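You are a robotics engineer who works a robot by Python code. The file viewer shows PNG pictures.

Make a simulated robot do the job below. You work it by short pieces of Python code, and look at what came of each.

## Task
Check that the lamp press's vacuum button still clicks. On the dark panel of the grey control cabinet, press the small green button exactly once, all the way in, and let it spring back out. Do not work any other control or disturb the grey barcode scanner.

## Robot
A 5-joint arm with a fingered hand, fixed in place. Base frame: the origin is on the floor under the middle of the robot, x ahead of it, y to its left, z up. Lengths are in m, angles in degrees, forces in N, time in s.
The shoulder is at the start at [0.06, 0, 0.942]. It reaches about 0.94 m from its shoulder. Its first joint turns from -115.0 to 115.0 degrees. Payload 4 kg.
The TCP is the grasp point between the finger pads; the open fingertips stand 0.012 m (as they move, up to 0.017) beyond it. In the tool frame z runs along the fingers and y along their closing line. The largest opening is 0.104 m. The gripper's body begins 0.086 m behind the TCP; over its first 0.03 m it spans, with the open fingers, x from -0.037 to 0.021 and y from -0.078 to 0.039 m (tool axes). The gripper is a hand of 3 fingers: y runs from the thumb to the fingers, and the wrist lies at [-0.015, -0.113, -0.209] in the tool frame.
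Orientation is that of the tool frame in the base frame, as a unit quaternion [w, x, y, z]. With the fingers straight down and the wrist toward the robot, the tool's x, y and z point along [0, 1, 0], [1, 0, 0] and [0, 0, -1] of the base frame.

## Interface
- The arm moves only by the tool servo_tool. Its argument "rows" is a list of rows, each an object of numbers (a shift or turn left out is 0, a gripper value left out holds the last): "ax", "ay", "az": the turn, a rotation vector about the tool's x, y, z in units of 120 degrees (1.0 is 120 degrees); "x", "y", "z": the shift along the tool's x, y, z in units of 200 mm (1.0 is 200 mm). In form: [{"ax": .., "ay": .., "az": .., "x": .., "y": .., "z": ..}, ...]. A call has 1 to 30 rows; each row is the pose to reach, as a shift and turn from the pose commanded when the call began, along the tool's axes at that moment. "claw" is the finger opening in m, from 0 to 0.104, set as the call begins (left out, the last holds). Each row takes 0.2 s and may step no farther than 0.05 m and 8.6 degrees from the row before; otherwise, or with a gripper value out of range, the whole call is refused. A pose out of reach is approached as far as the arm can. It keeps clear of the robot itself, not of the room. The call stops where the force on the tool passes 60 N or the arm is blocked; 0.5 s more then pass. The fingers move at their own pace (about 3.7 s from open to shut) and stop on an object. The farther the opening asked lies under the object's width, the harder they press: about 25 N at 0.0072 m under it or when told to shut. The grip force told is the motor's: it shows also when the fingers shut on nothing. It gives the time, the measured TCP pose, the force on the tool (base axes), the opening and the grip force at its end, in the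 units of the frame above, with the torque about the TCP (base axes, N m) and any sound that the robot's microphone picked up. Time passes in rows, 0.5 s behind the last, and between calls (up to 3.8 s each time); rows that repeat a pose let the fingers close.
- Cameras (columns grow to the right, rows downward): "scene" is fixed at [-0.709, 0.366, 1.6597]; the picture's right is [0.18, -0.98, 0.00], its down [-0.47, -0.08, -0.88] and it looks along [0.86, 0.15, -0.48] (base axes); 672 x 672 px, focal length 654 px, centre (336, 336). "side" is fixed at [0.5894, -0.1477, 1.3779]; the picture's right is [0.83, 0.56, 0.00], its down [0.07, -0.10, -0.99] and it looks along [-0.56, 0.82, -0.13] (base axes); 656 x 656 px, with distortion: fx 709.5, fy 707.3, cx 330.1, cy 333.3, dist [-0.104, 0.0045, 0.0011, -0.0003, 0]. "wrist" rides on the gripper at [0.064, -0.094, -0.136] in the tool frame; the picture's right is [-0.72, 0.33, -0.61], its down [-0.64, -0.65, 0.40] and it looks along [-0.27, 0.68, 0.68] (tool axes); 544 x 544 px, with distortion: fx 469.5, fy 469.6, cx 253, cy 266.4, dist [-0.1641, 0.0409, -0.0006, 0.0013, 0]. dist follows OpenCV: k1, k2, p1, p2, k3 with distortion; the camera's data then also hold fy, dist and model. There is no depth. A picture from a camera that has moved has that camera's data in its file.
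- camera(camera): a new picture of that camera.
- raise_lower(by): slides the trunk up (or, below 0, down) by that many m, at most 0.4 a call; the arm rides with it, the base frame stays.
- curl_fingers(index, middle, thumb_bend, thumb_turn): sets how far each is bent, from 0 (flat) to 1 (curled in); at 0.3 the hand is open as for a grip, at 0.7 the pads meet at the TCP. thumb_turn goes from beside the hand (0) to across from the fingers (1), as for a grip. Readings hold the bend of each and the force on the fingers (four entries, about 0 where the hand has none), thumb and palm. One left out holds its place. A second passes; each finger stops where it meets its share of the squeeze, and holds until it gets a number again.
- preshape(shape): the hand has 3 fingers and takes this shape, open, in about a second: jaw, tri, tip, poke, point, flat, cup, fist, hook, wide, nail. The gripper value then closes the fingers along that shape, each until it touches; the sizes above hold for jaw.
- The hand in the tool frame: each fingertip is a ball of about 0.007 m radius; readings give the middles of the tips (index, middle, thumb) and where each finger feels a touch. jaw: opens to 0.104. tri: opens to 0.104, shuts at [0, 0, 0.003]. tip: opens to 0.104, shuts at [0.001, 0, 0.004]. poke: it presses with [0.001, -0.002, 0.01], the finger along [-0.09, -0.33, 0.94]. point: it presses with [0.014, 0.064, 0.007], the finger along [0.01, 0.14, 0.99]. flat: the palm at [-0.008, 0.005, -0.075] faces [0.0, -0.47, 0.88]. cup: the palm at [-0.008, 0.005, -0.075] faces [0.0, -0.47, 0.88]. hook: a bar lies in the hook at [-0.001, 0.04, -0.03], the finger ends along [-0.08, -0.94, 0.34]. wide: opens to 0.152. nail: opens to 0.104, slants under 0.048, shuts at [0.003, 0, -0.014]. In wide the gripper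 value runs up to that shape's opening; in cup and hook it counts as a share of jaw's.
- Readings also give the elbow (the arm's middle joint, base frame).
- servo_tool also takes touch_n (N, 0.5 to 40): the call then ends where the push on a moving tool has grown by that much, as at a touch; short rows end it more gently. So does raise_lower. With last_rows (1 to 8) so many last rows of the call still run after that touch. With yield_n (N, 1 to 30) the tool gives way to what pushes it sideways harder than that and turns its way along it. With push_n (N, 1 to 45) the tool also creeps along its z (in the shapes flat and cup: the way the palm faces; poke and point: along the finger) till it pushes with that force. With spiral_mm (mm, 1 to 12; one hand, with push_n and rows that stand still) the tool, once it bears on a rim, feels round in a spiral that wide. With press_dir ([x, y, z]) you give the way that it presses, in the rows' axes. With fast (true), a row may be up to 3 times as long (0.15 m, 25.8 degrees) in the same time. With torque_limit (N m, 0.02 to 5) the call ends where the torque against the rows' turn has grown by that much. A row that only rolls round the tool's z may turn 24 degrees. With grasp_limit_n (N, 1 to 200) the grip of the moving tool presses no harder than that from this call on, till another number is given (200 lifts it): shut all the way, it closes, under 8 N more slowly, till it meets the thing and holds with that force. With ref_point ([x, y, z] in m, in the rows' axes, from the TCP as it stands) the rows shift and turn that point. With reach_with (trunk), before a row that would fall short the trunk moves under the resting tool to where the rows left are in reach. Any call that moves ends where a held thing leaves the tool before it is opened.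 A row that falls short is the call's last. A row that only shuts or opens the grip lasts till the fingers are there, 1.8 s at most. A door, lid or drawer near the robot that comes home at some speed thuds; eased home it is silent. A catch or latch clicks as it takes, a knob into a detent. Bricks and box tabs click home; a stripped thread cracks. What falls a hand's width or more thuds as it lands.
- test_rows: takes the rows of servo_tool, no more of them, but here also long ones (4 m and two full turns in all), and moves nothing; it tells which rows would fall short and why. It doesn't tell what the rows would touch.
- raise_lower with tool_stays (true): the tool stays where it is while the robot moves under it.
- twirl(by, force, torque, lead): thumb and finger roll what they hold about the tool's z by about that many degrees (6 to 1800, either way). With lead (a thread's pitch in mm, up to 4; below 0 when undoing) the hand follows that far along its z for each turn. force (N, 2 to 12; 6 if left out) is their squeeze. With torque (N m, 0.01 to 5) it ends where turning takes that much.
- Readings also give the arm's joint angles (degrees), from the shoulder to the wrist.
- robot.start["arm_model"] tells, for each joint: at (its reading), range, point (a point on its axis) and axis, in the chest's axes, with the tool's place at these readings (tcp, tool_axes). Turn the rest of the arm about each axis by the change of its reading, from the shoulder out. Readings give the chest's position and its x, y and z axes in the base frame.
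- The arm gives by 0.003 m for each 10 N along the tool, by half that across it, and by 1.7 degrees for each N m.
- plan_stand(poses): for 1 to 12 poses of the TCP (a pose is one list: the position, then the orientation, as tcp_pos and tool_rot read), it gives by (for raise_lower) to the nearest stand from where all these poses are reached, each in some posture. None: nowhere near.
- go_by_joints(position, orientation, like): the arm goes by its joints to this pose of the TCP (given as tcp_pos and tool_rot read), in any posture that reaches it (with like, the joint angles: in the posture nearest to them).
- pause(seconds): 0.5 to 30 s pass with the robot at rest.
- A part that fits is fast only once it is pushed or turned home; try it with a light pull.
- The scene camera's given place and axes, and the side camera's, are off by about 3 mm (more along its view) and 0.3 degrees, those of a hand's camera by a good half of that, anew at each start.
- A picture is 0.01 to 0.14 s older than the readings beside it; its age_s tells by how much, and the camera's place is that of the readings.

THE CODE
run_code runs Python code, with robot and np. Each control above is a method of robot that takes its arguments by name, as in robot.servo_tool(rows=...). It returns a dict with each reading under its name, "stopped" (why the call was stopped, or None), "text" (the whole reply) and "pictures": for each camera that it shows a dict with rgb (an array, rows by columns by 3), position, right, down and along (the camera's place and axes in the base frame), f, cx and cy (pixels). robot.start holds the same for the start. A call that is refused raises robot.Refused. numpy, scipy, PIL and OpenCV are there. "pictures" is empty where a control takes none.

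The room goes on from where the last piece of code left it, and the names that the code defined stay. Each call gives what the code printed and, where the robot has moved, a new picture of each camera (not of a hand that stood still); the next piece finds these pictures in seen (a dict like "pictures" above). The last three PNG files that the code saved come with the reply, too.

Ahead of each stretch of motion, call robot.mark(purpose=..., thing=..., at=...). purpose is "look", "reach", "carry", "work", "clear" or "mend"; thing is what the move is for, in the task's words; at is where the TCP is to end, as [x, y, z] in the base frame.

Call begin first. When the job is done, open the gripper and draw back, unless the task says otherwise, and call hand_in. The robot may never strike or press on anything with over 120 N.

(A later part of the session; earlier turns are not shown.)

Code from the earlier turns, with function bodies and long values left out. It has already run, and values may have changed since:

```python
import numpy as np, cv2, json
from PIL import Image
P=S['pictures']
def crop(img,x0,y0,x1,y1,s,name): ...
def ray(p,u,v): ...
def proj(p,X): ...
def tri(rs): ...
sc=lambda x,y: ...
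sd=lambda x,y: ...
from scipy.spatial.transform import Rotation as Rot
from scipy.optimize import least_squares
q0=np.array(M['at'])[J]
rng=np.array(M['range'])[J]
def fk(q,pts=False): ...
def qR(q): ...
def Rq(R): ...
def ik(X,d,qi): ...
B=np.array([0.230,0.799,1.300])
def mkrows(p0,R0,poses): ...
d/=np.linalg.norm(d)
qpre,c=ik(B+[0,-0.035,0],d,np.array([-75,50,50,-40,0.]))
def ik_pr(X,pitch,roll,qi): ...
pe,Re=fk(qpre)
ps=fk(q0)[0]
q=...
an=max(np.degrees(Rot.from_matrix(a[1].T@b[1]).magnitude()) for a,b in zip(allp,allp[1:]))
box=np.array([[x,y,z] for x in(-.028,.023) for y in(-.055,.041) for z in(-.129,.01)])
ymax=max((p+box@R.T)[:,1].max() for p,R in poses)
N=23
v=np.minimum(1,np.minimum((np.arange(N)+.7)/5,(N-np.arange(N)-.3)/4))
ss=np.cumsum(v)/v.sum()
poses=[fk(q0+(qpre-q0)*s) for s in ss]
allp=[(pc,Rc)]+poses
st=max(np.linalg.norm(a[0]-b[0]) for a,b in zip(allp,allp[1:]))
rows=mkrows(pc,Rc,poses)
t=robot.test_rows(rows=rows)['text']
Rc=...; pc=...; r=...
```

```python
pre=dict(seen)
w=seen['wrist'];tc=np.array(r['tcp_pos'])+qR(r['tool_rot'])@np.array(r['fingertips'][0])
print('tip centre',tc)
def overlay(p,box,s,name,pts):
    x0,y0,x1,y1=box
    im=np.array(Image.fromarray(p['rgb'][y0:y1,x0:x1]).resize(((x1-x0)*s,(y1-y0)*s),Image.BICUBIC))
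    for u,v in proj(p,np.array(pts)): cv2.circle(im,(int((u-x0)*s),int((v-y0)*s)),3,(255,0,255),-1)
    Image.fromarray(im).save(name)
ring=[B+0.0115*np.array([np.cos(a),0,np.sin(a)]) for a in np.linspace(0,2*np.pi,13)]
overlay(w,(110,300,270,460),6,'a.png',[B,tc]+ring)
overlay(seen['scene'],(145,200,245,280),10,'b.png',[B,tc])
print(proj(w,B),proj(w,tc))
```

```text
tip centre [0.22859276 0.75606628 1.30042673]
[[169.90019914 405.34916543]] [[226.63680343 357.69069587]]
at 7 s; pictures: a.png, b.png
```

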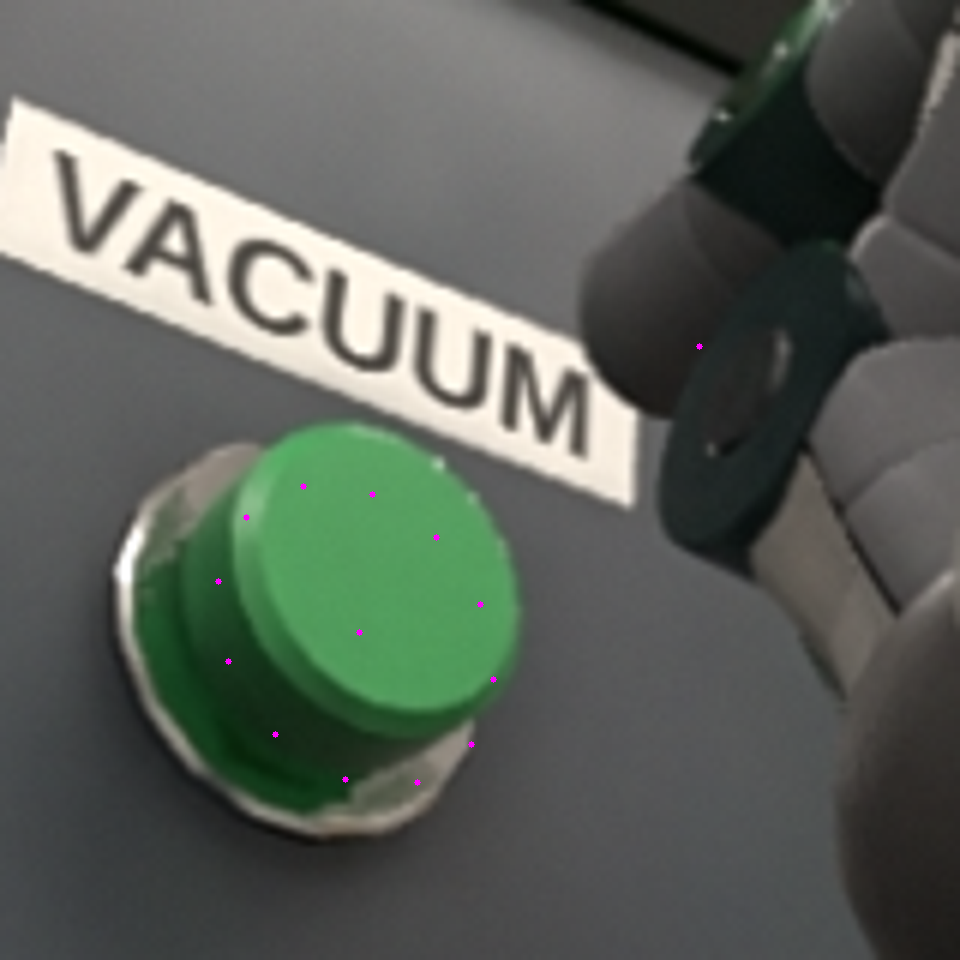

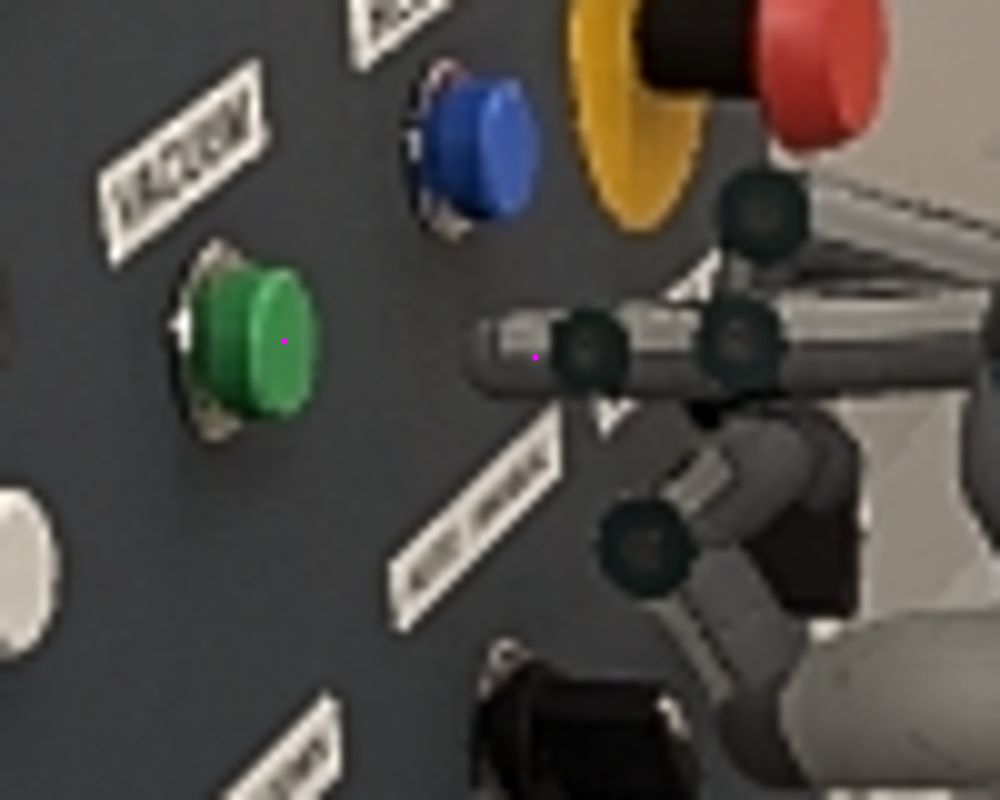

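```python
ow=proj(w,tc)[0]-np.array([110+675/6,300+320/6]);os_=proj(seen['scene'],tc)[0]-np.array([145+51.0,200+35.5])
bw=np.array([110+385/6,300+568/6]);bs=np.array(sc(444,520));bd=np.array(sd(433,241))
print(ow,os_)
print(tri([ray(w,*bw),ray(P['scene'],*bs),ray(P['side'],*bd)]))
print(tri([ray(w,*bw),ray(P['side'],*bd)]))
print(tri([ray(w,*(bw+ow)),ray(P['scene'],*(bs+os_))]))
print(tri([ray(w,*(bw+ow)),ray(P['scene'],*(bs+os_)),ray(P['side'],*bd)]))
overlay(seen['side'],(440,260,540,340),10,'b.png',[B,tc])
```

```text
[4.13680343 4.35736254] [2.53688298 0.2832371 ]
(array([0.22974306, 0.79735181, 1.30202358]), [np.float64(0.0022768561862846364), np.float64(0.002277458921809405), np.float64(0.0009654527054398175)])
(array([0.23053087, 0.7959999 , 1.30287041]), [np.float64(0.0011009547042396556), np.float64(0.0011009547042396205)])
(array([0.23018156, 0.79396081, 1.30021953]), [np.float64(0.0009418716956498133), np.float64(0.0009418716956496412)])
(array([0.23112047, 0.79481491, 1.3009895 ]), [np.float64(0.000626521598105613), np.float64(0.0017200111600178096), np.float64(0.0012616457549762751)])
at 7 s; pictures: b.png
```

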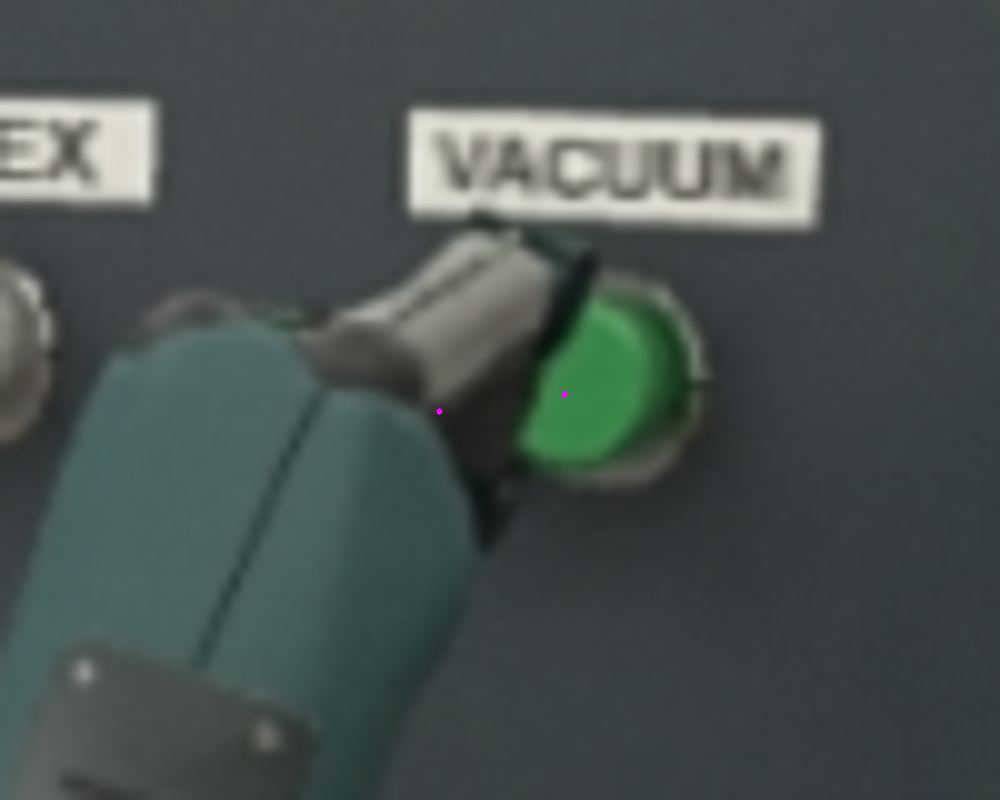

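```python
X0=B+[0,-0.035,0]
def pose_at(dy):
    f=min(1,max(0,dy/0.025))
    return fk(ik(X0+[0.0016*f,dy,0.0006*f],d,qpre)[0])
def go(dys,**k):
    global pc,Rc
    ps_=[pose_at(x) for x in dys]
    r=robot.servo_tool(rows=mkrows(pc,Rc,ps_),**k);pc,Rc=ps_[-1]
    print(r['text']);print('cmd',pc,'tip',np.array(r['tcp_pos'])+qR(r['tool_rot'])@np.array(r['fingertips'][0]))
    return r
robot.mark(purpose="work",thing="small green vacuum button",at=[float(x) for x in pose_at(0.040)[0]])
r=go([.005,.012,.019,.025,.029,.032,.034,.036,.038,.040])
```

```text
clock: 8.9
tcp_pos: [0.2344, 0.7889, 1.3018]
tool_rot: [-0.107, 0.085, 0.614, 0.777]
force: [0.9, -10.3, -1.5]
torque: [0.06, -0.02, 0.07]
opening: 0.0
gripper_force: 0.0
shape: poke
bend: [0.71, 0.93, 1.0, 1.0]
finger forces: [9.6, 0.1, 0.1, 0.0, 0.1, 0.0]
fingertips: [[0.003, -0.0021, 0.0018], [-0.0092, -0.0041, -0.0471], [0.0056, -0.0048, -0.041]]
touch: [[0.0047, 0.0019, 0.0097], -, -]
joint angles: [-75.7, 47.7, 0.0, 48.3, 0.0, -54.3, 23.4]
elbow: [0.1271, 0.2664, 1.1442]
joints allow a turn about the tool's z of: [0.0, 0.0]
trunk travel left (down, up): [-0.455, 0.535]
chest position: [0.0001, -0.001, 0.9427]
chest axes: [[1.0, -0.0003, -0.0001], [0.0003, 1.0, 0.0011], [0.0001, -0.0011, 1.0]]
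heard: click, thud
cmd [0.23307757 0.79388187 1.29993653] tip [0.23094464 0.79093302 1.3010402 ]
at 9 s; pictures: scene, wrist, side
```

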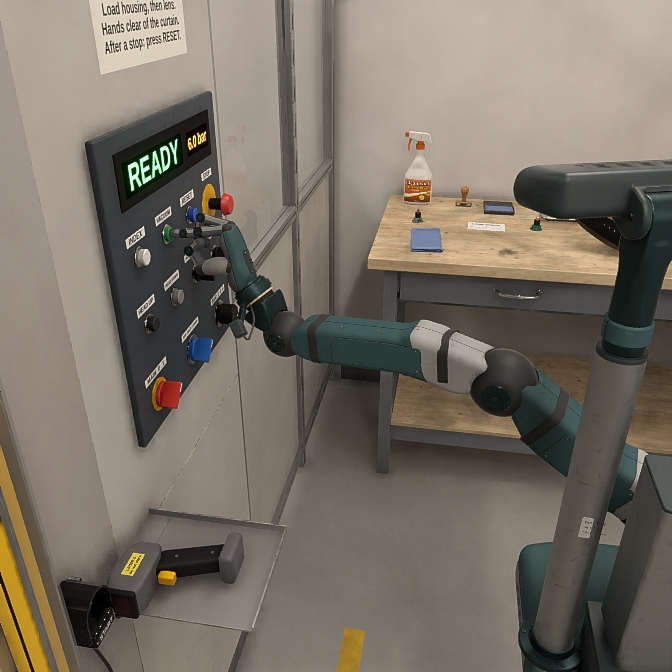

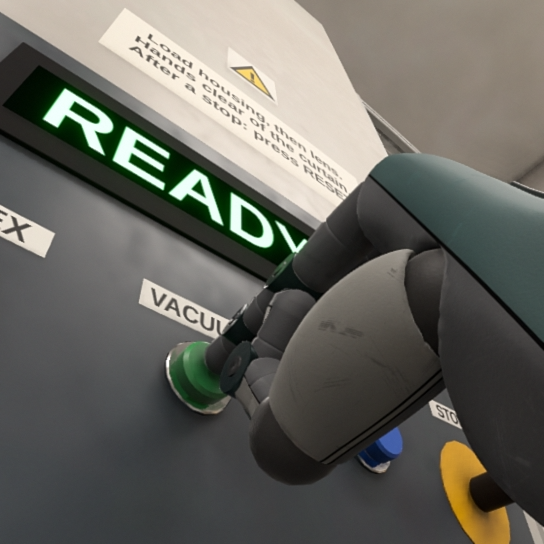

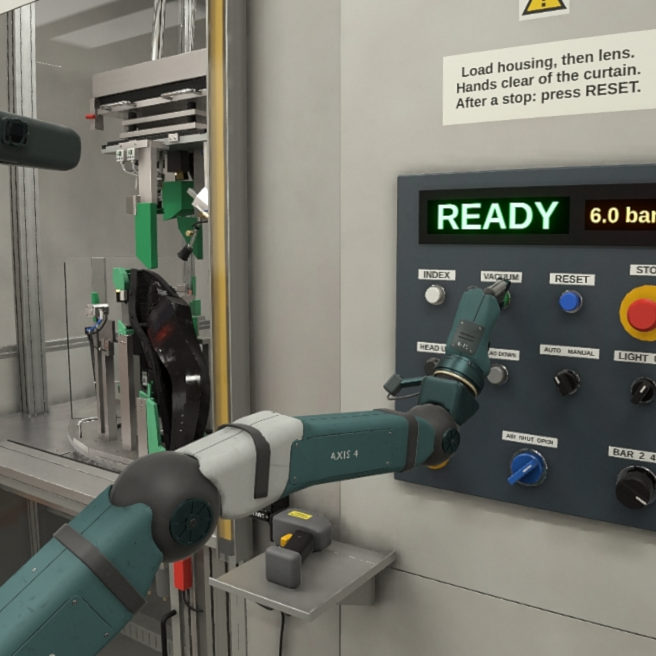

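```python
prs=dict(seen)
def up(img,b,s): return np.array(Image.fromarray(img[b[1]:b[3],b[0]:b[2]]).resize(((b[2]-b[0])*s,(b[3]-b[1])*s),Image.BICUBIC))
Image.fromarray(np.vstack([up(x['scene']['rgb'],(150,218,210,250),16) for x in(pre,prs)])).save('a.png')
crop(prs['wrist']['rgb'],140,310,270,440,7,'b.png')
Image.fromarray(np.hstack([np.clip(np.abs(P[c]['rgb'][:656,:656].astype(int)-prs[c]['rgb'][:656,:656])*3,0,255).astype('uint8') for c in('scene','side')])).save('c.png')
```

```text
at 9 s; pictures: a.png, b.png, c.png
```

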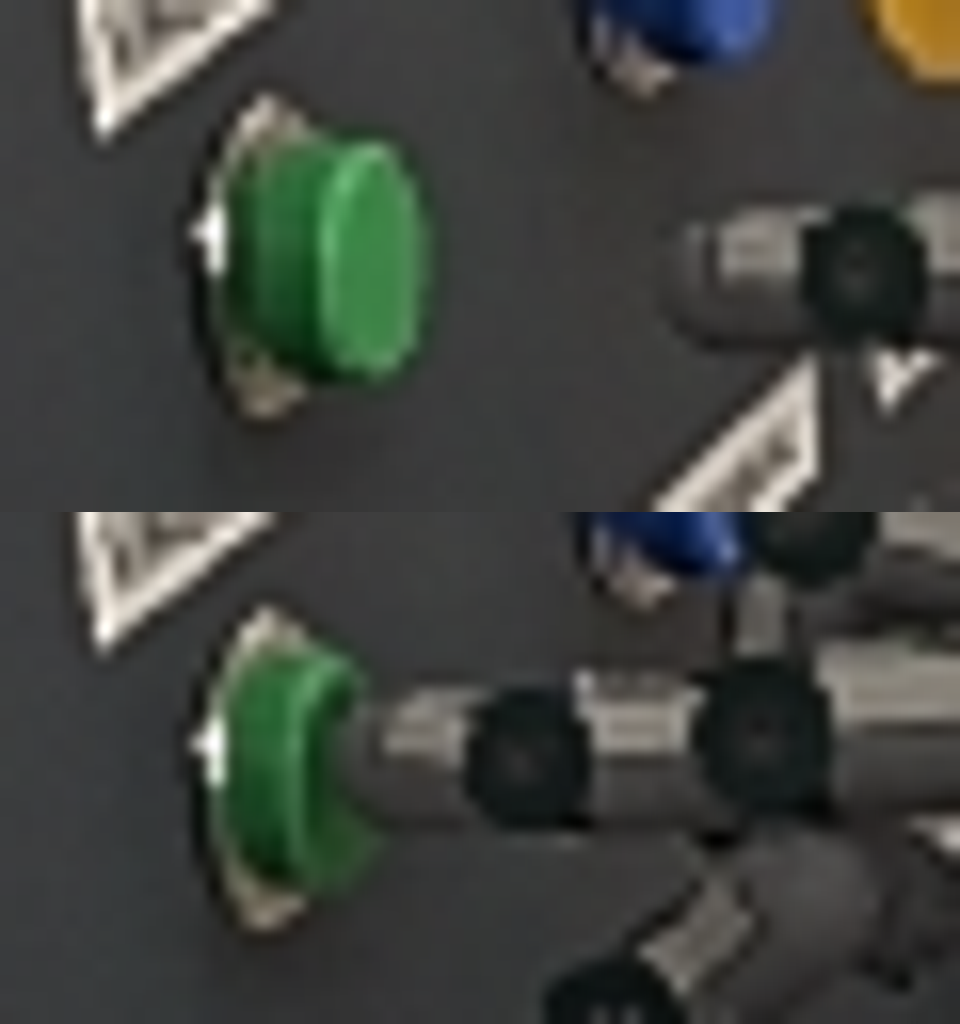

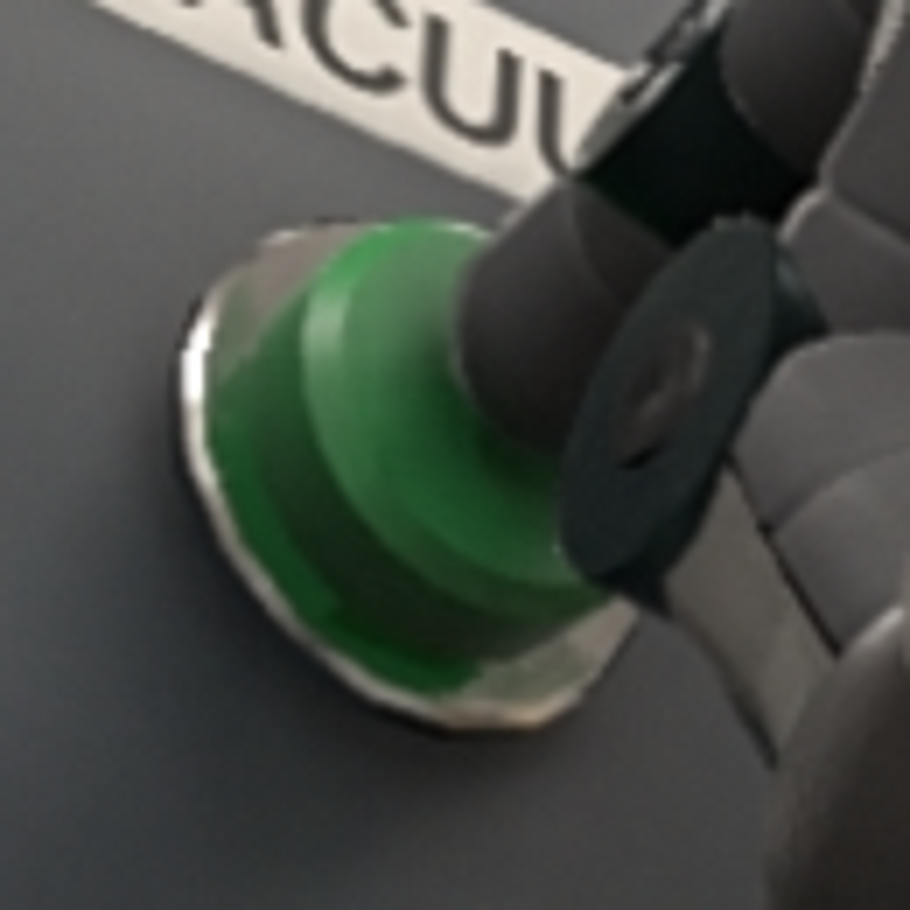

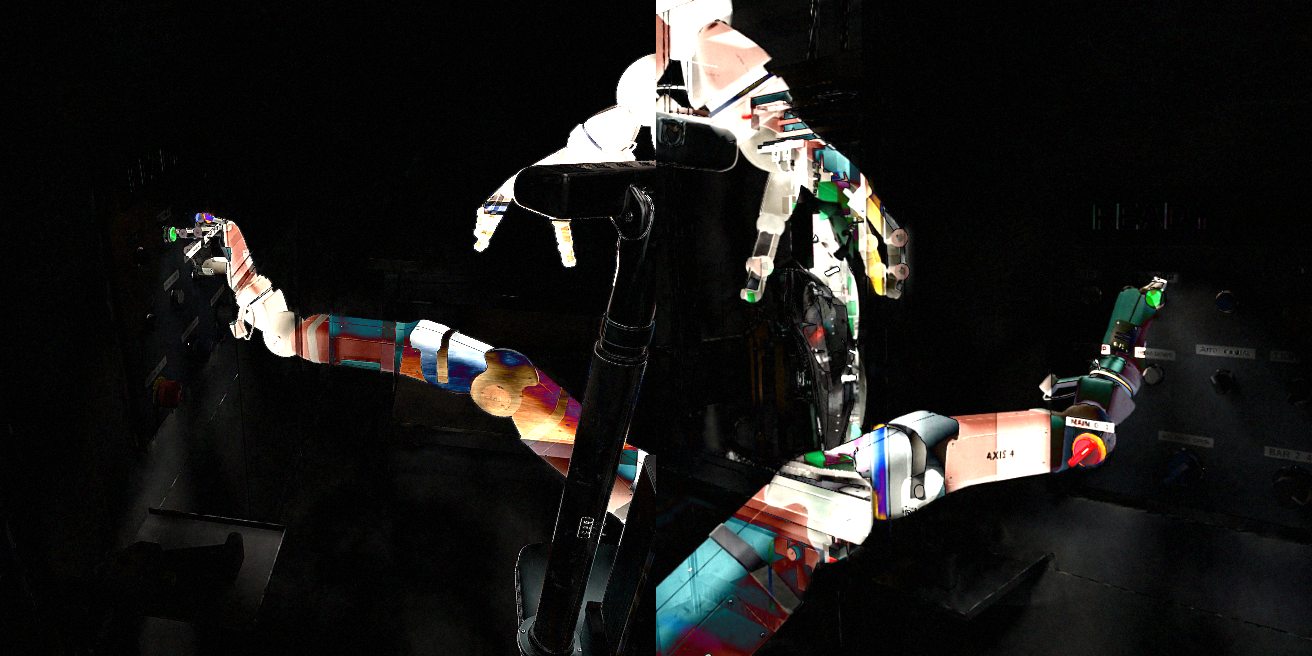

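```python
robot.mark(purpose="work",thing="small green vacuum button",at=[float(x) for x in pose_at(0.042)[0]])
r=go([.041,.042])
s2=robot.camera(camera='scene')['pictures']
Image.fromarray(np.vstack([up(x['scene']['rgb'],(150,222,210,246),16) for x in(pre,prs,s2)])).save('a.png')
```

```text
clock: 9.8
tcp_pos: [0.2343, 0.7886, 1.3016]
tool_rot: [-0.106, 0.086, 0.614, 0.778]
force: [0.5, -15.4, -2.0]
torque: [0.06, 0.02, 0.05]
opening: 0.0
gripper_force: 0.1
shape: poke
bend: [0.71, 0.93, 1.0, 1.0]
finger forces: [15.3, 0.0, 0.0, 0.0, 0.0, 0.0]
fingertips: [[0.003, -0.0021, 0.0018], [-0.0092, -0.0041, -0.0471], [0.0063, -0.0032, -0.041]]
touch: [[0.005, 0.0018, 0.01], -, -]
joint angles: [-75.7, 47.9, 0.0, 48.1, 0.0, -54.3, 23.4]
elbow: [0.1258, 0.267, 1.1431]
joints allow a turn about the tool's z of: [0.0, 0.0]
trunk travel left (down, up): [-0.455, 0.535]
chest position: [0.0002, -0.0007, 0.9419]
chest axes: [[1.0, -0.0003, -0.0002], [0.0003, 1.0, 0.0019], [0.0002, -0.0019, 1.0]]
cmd [0.23307855 0.79588196 1.2999373 ] tip [0.23085063 0.790644   1.30084245]
at 10 s; pictures: scene, wrist, side, a.png
```

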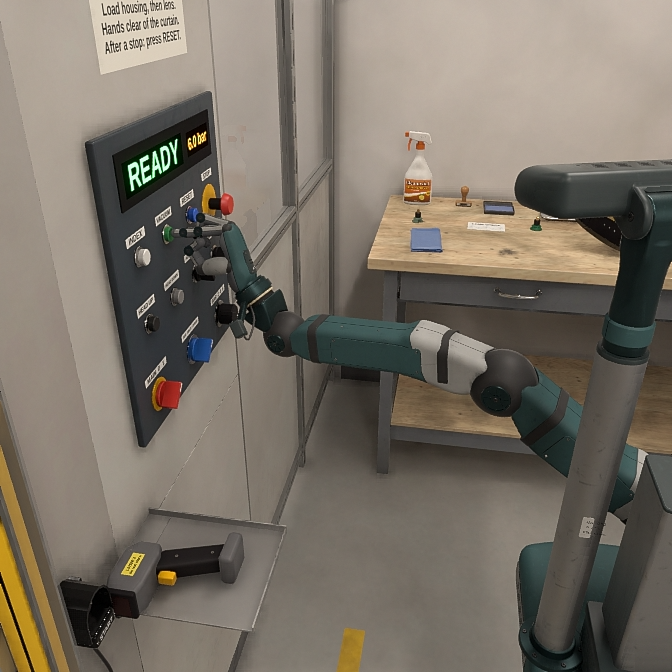

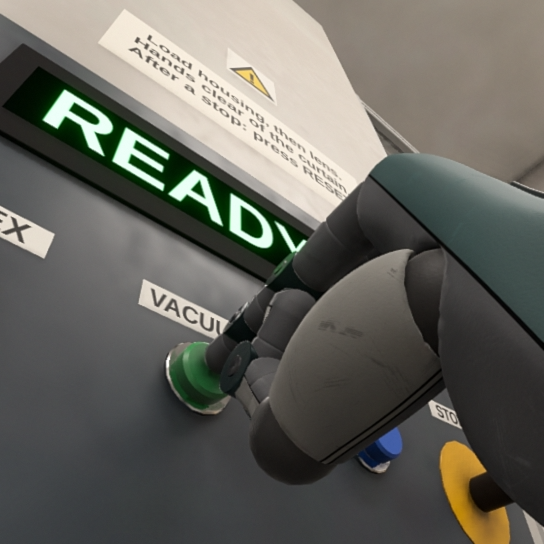

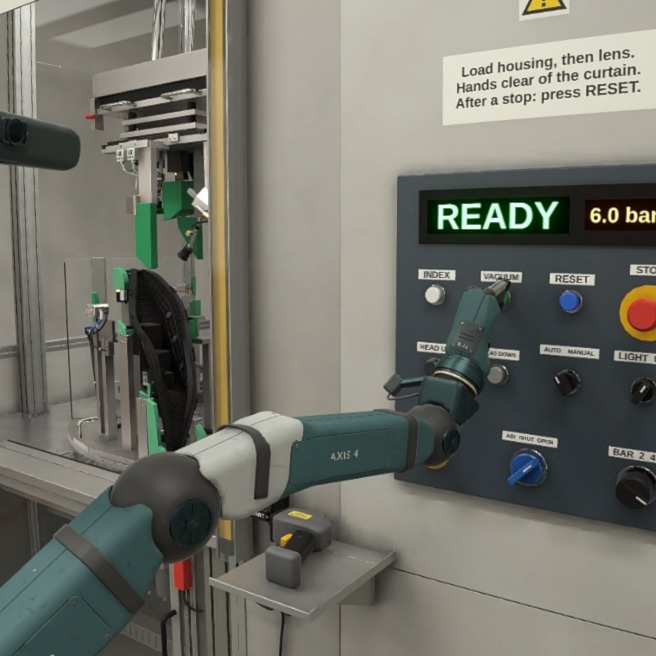

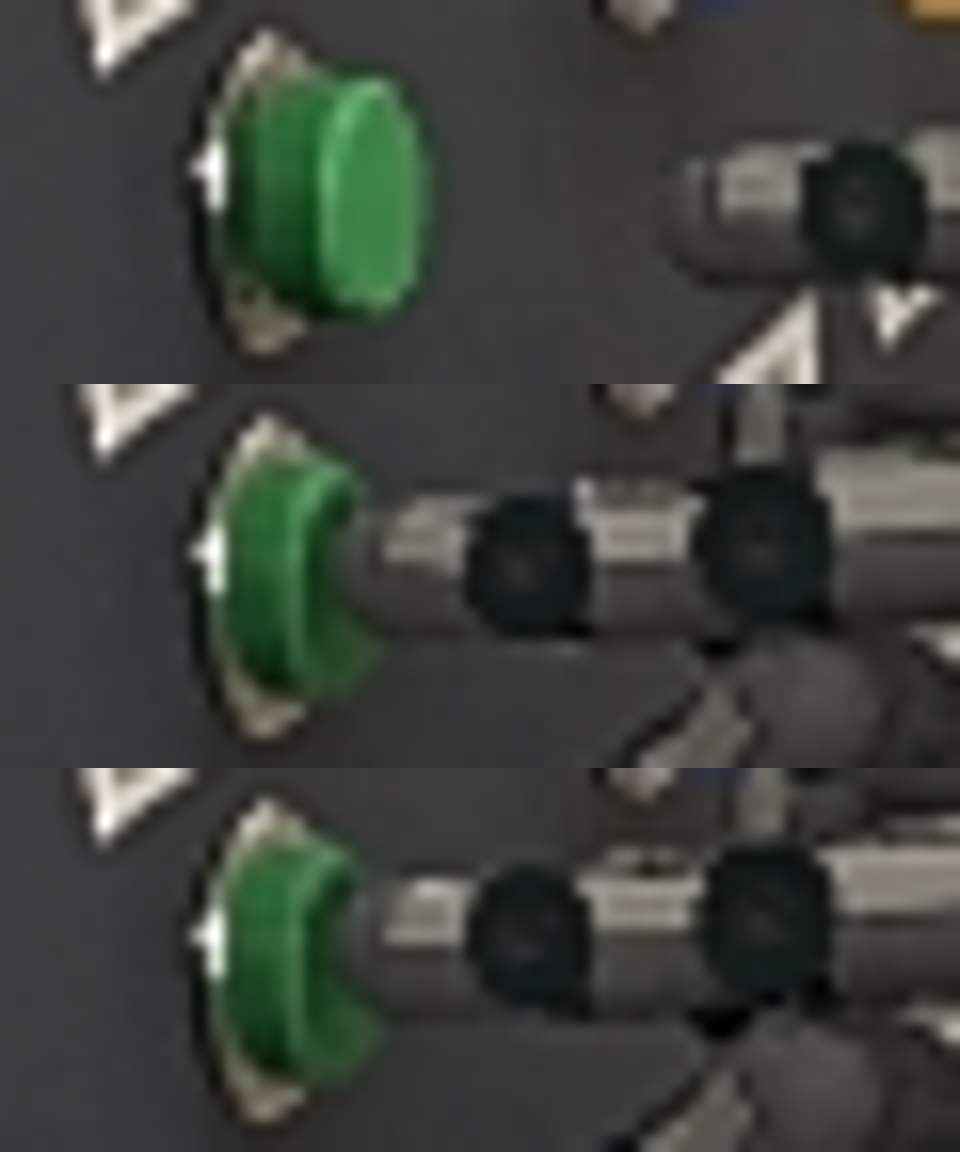

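```python
prs2=dict(seen)
now=robot.camera(camera='side')['pictures']
Image.fromarray(np.hstack([up(x['side']['rgb'],(90,140,230,500),3) for x in(P,pre,prs,prs2)])).save('a.png')
Image.fromarray(np.hstack([up(x['side']['rgb'],(0,100,330,656),2) for x in(P,now)])).save('b.png')
```

```text
at 11 s; pictures: a.png, b.png
```

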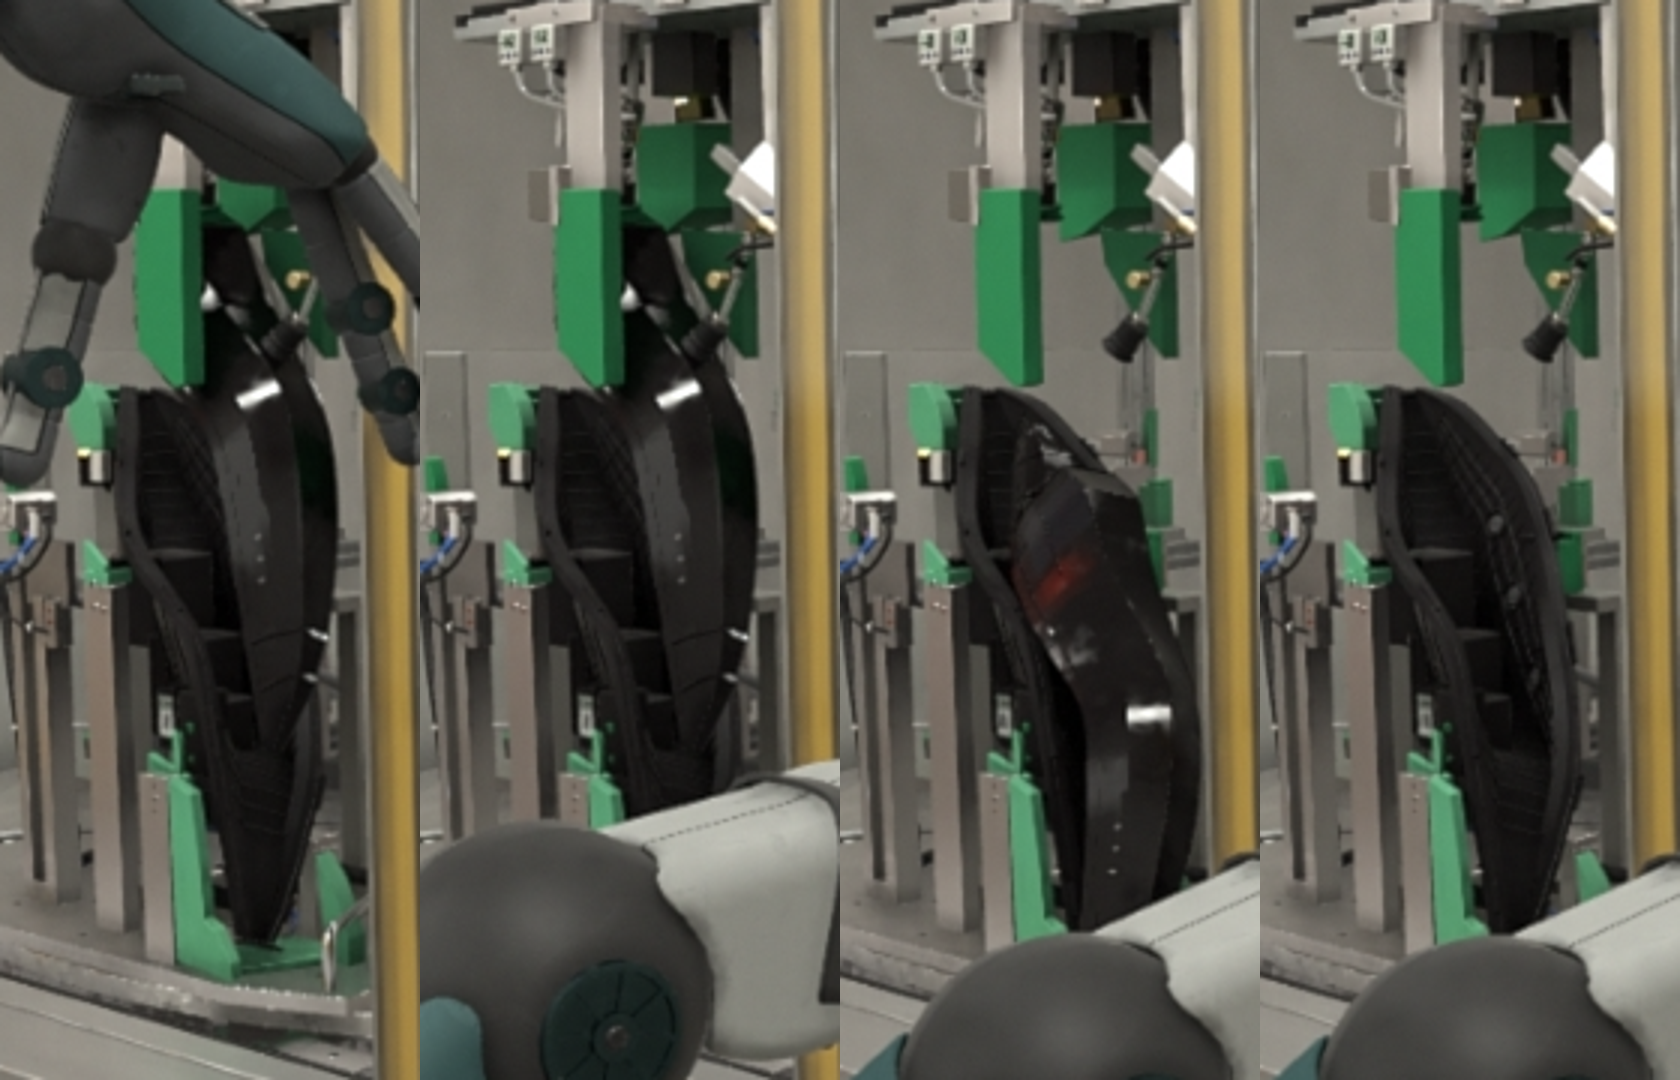

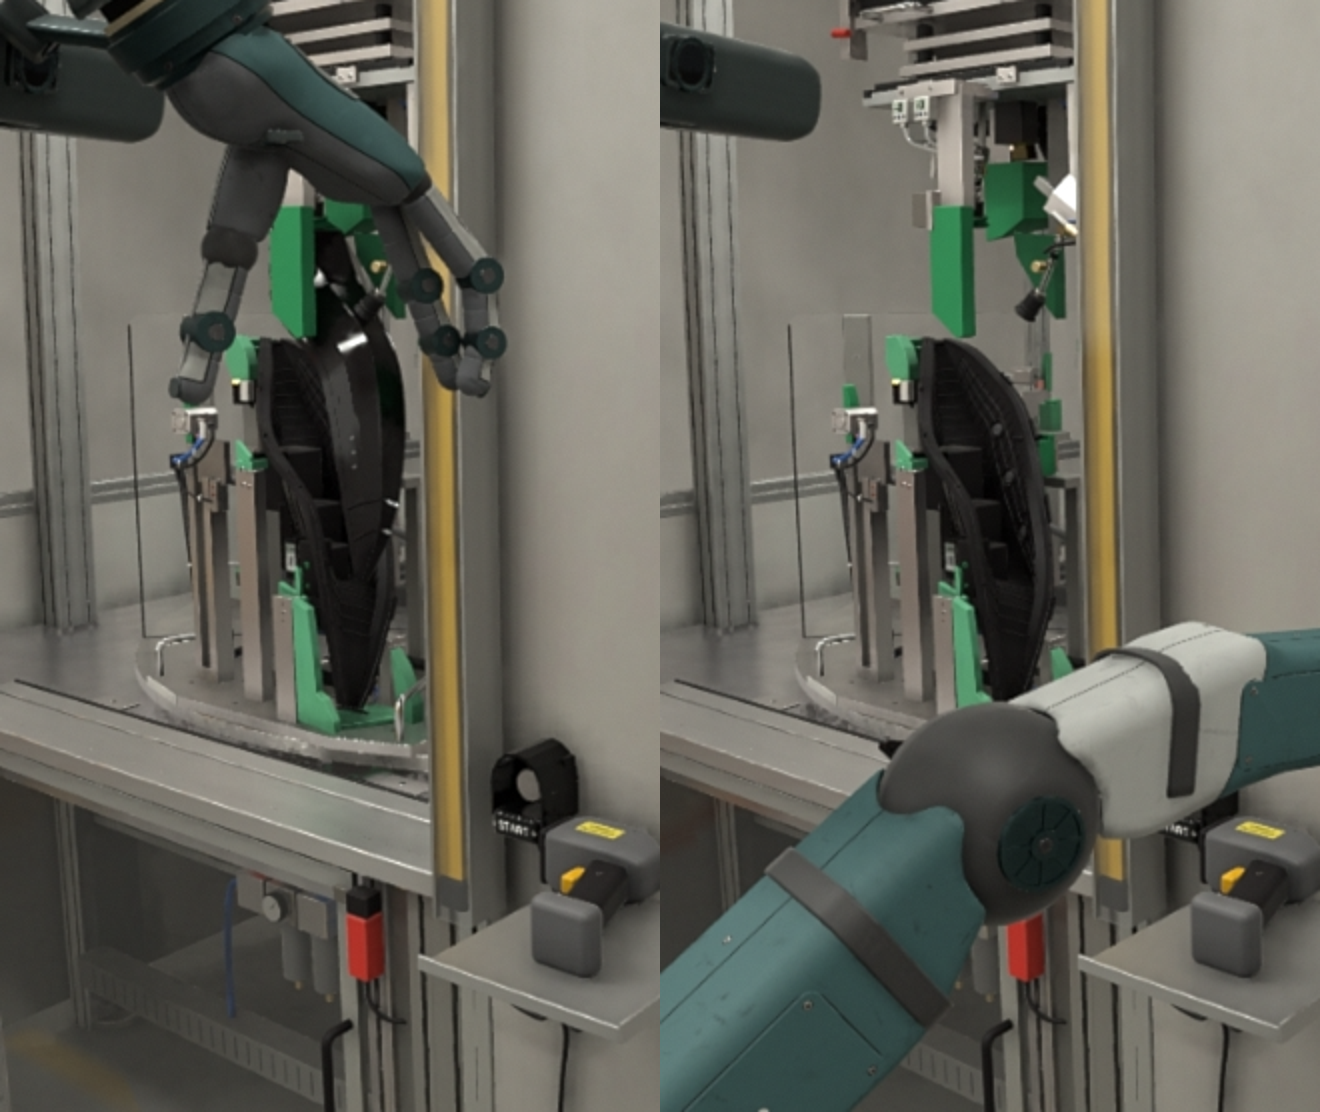

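```python
poses=[pose_at(x) for x in(.039,.034,.027,.017,.003)]
qa=ik(X0+[0,.003,0],d,qpre)[0];qb=q0+(qpre-q0)*0.42
pa=fk(qa)[0];pb=fk(qb)[0]
N=13;v=np.minimum(1,(N-np.arange(N)-.3)/3);ss=np.cumsum(v)/v.sum();q=qa.copy()
for s in ss:
    u=s**1.15
    q=ik_pr(pa+(pb-pa)*np.array([u,s,u]),qa[1:4].sum()+(qb[1:4].sum()-qa[1:4].sum())*u,qa[4]+(qb[4]-qa[4])*u,q);poses.append(fk(q))
allp=[(pc,Rc)]+poses
st=max(np.linalg.norm(a[0]-b[0]) for a,b in zip(allp,allp[1:]));an=max(np.degrees(Rot.from_matrix(a[1].T@b[1]).magnitude()) for a,b in zip(allp,allp[1:]))
ymax=max((p+box@R.T)[:,1].max() for p,R in poses[5:])
rows=mkrows(pc,Rc,poses);t=robot.test_rows(rows=rows)['text'];print(t,st,an,ymax,pb,proj(P['side'],fk(qb,True)[2]).round())
if t.startswith('every row') and st<.05 and an<8.6 and ymax<0.78:
    robot.mark(purpose="clear",thing="small green vacuum button",at=[float(x) for x in pb])
    r=robot.servo_tool(rows=rows);print(r['text']);pc,Rc=poses[-1]
```

```text
every row is in reach
fingertips at the last pose, as now bent (base frame): [[0.234, 0.594, 1.356], [0.238, 0.555, 1.389], [0.225, 0.564, 1.387]] 0.01516409138981435 5.755800568354586 0.7625958760158019 [0.23627057 0.59226507 1.35850559] [[-117.  933.]
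 [-144.  837.]
 [-100.  395.]
 [ 282.  183.]
 [ 341.  200.]]
clock: 15.2
tcp_pos: [0.2366, 0.5919, 1.3572]
tool_rot: [-0.016, 0.194, 0.908, 0.37]
force: [0.6, -0.2, -0.4]
torque: [-0.01, 0.01, 0.01]
opening: 0.0
gripper_force: 0.0
shape: poke
bend: [0.71, 0.93, 1.0, 1.0]
finger forces: [0.0, 0.0, 0.0, 0.1, 0.0, 0.1]
fingertips: [[0.0014, 0.0012, 0.0036], [-0.0092, -0.0041, -0.0471], [0.0063, -0.0032, -0.041]]
joint angles: [-71.5, 5.5, 0.0, 64.6, 0.0, 30.2, 10.1]
elbow: [0.0803, 0.0652, 1.2776]
joints allow a turn about the tool's z of: [0.0, 0.0]
trunk travel left (down, up): [-0.455, 0.535]
chest position: [-0.0006, -0.0006, 0.9415]
chest axes: [[1.0, 0.0, 0.0], [0.0, 1.0, -0.0003], [0.0, 0.0003, 1.0]]
at 15 s; pictures: scene, wrist, side
```

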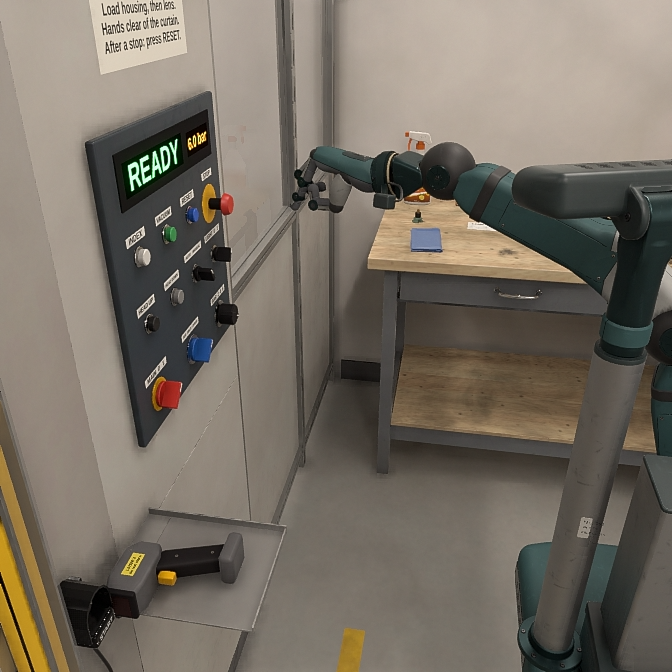

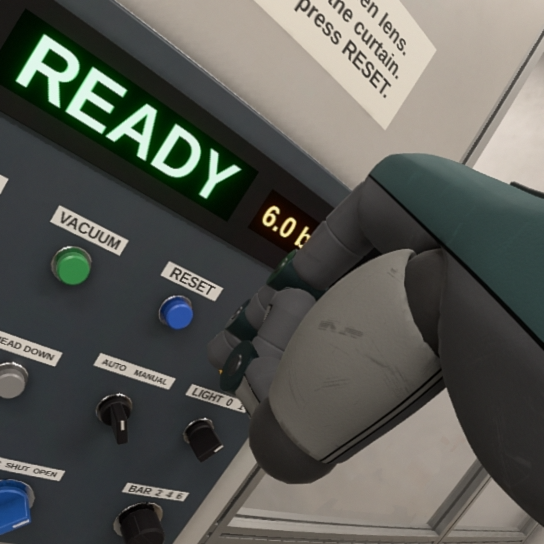

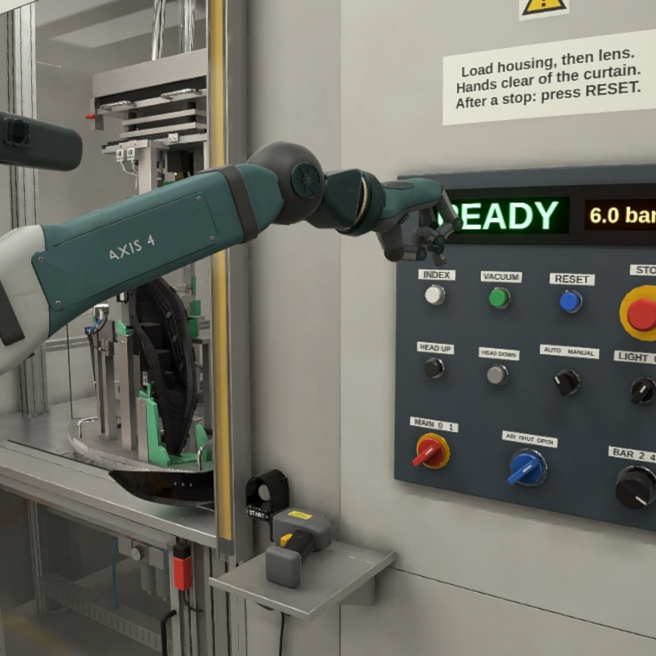

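```python
end=dict(seen)
Image.fromarray(np.vstack([up(x['scene']['rgb'],(150,222,210,246),16) for x in(P,prs2,end)])).save('a.png')
crop(end['side']['rgb'],40,380,340,600,4,'b.png')
Image.fromarray(np.hstack([np.clip(np.abs(P[c]['rgb'][:656,:656].astype(int)-end[c]['rgb'][:656,:656])*3,0,255).astype('uint8') for c in('scene','side')])).save('c.png')
def at(p,uv,ax,val):
    o,dd=ray(p,*uv);return o+dd*(val-o[ax])/dd[ax]
# vertical light curtain post: meet the two rays in plan view
o1,d1=ray(P['side'],224,480);o2,d2=ray(P['scene'],8,490)
tt=np.linalg.solve(np.c_[d1[:2],-d2[:2]],(o2-o1)[:2]);post=o1+d1*tt[0];print('post',post)
for y in(0.80,0.85,0.9):print('table front edge',at(P['side'],(214,536),1,y).round(3),at(P['side'],(2,475),1,y).round(3))
for z in(0.80,0.85,0.9):
    print(z,[at(P['side'],uv,2,z).round(3) for uv in((109,472),(165,490),(213,490))])
for y in(1.0,1.1,1.2):
    X=at(P['side'],(185,254),1,y);print('cup',X.round(3),np.hypot(X[0]-.06,X[1]).round(2),np.degrees(np.arctan2(X[1],X[0]-.06)).round())
X=at(P['side'],(175,492),2,0.85);print('lens',X,np.hypot(X[0]-.06,X[1]),np.degrees(np.arctan2(X[1],X[0]-.06)))
```

```text
post [-0.27261354  0.77837775  0.94590003]
table front edge [-0.323  0.8    0.816] [-1.071  0.8    0.791]
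table front edge [-0.371  0.85   0.787] [-1.158  0.85   0.76 ]
table front edge [-0.419  0.9    0.757] [-1.246  0.9    0.729]
0.8 [array([-0.845,  0.965,  0.8  ]), array([-0.629,  0.957,  0.8  ]), array([-0.536,  1.023,  0.8  ])]
0.85 [array([-0.721,  0.869,  0.85 ]), array([-0.523,  0.861,  0.85 ]), array([-0.439,  0.922,  0.85 ])]
0.9 [array([-0.597,  0.773,  0.9  ]), array([-0.418,  0.766,  0.9  ]), array([-0.341,  0.82 ,  0.9  ])]
cup [-0.584  1.     1.354] 1.19 123.0
cup [-0.687  1.1    1.352] 1.33 124.0
cup [-0.789  1.2    1.35 ] 1.47 125.0
lens [-0.4965044   0.86507364  0.85      ] 1.0286153542836132 122.75329505515451
at 15 s; pictures: a.png, b.png, c.png
```

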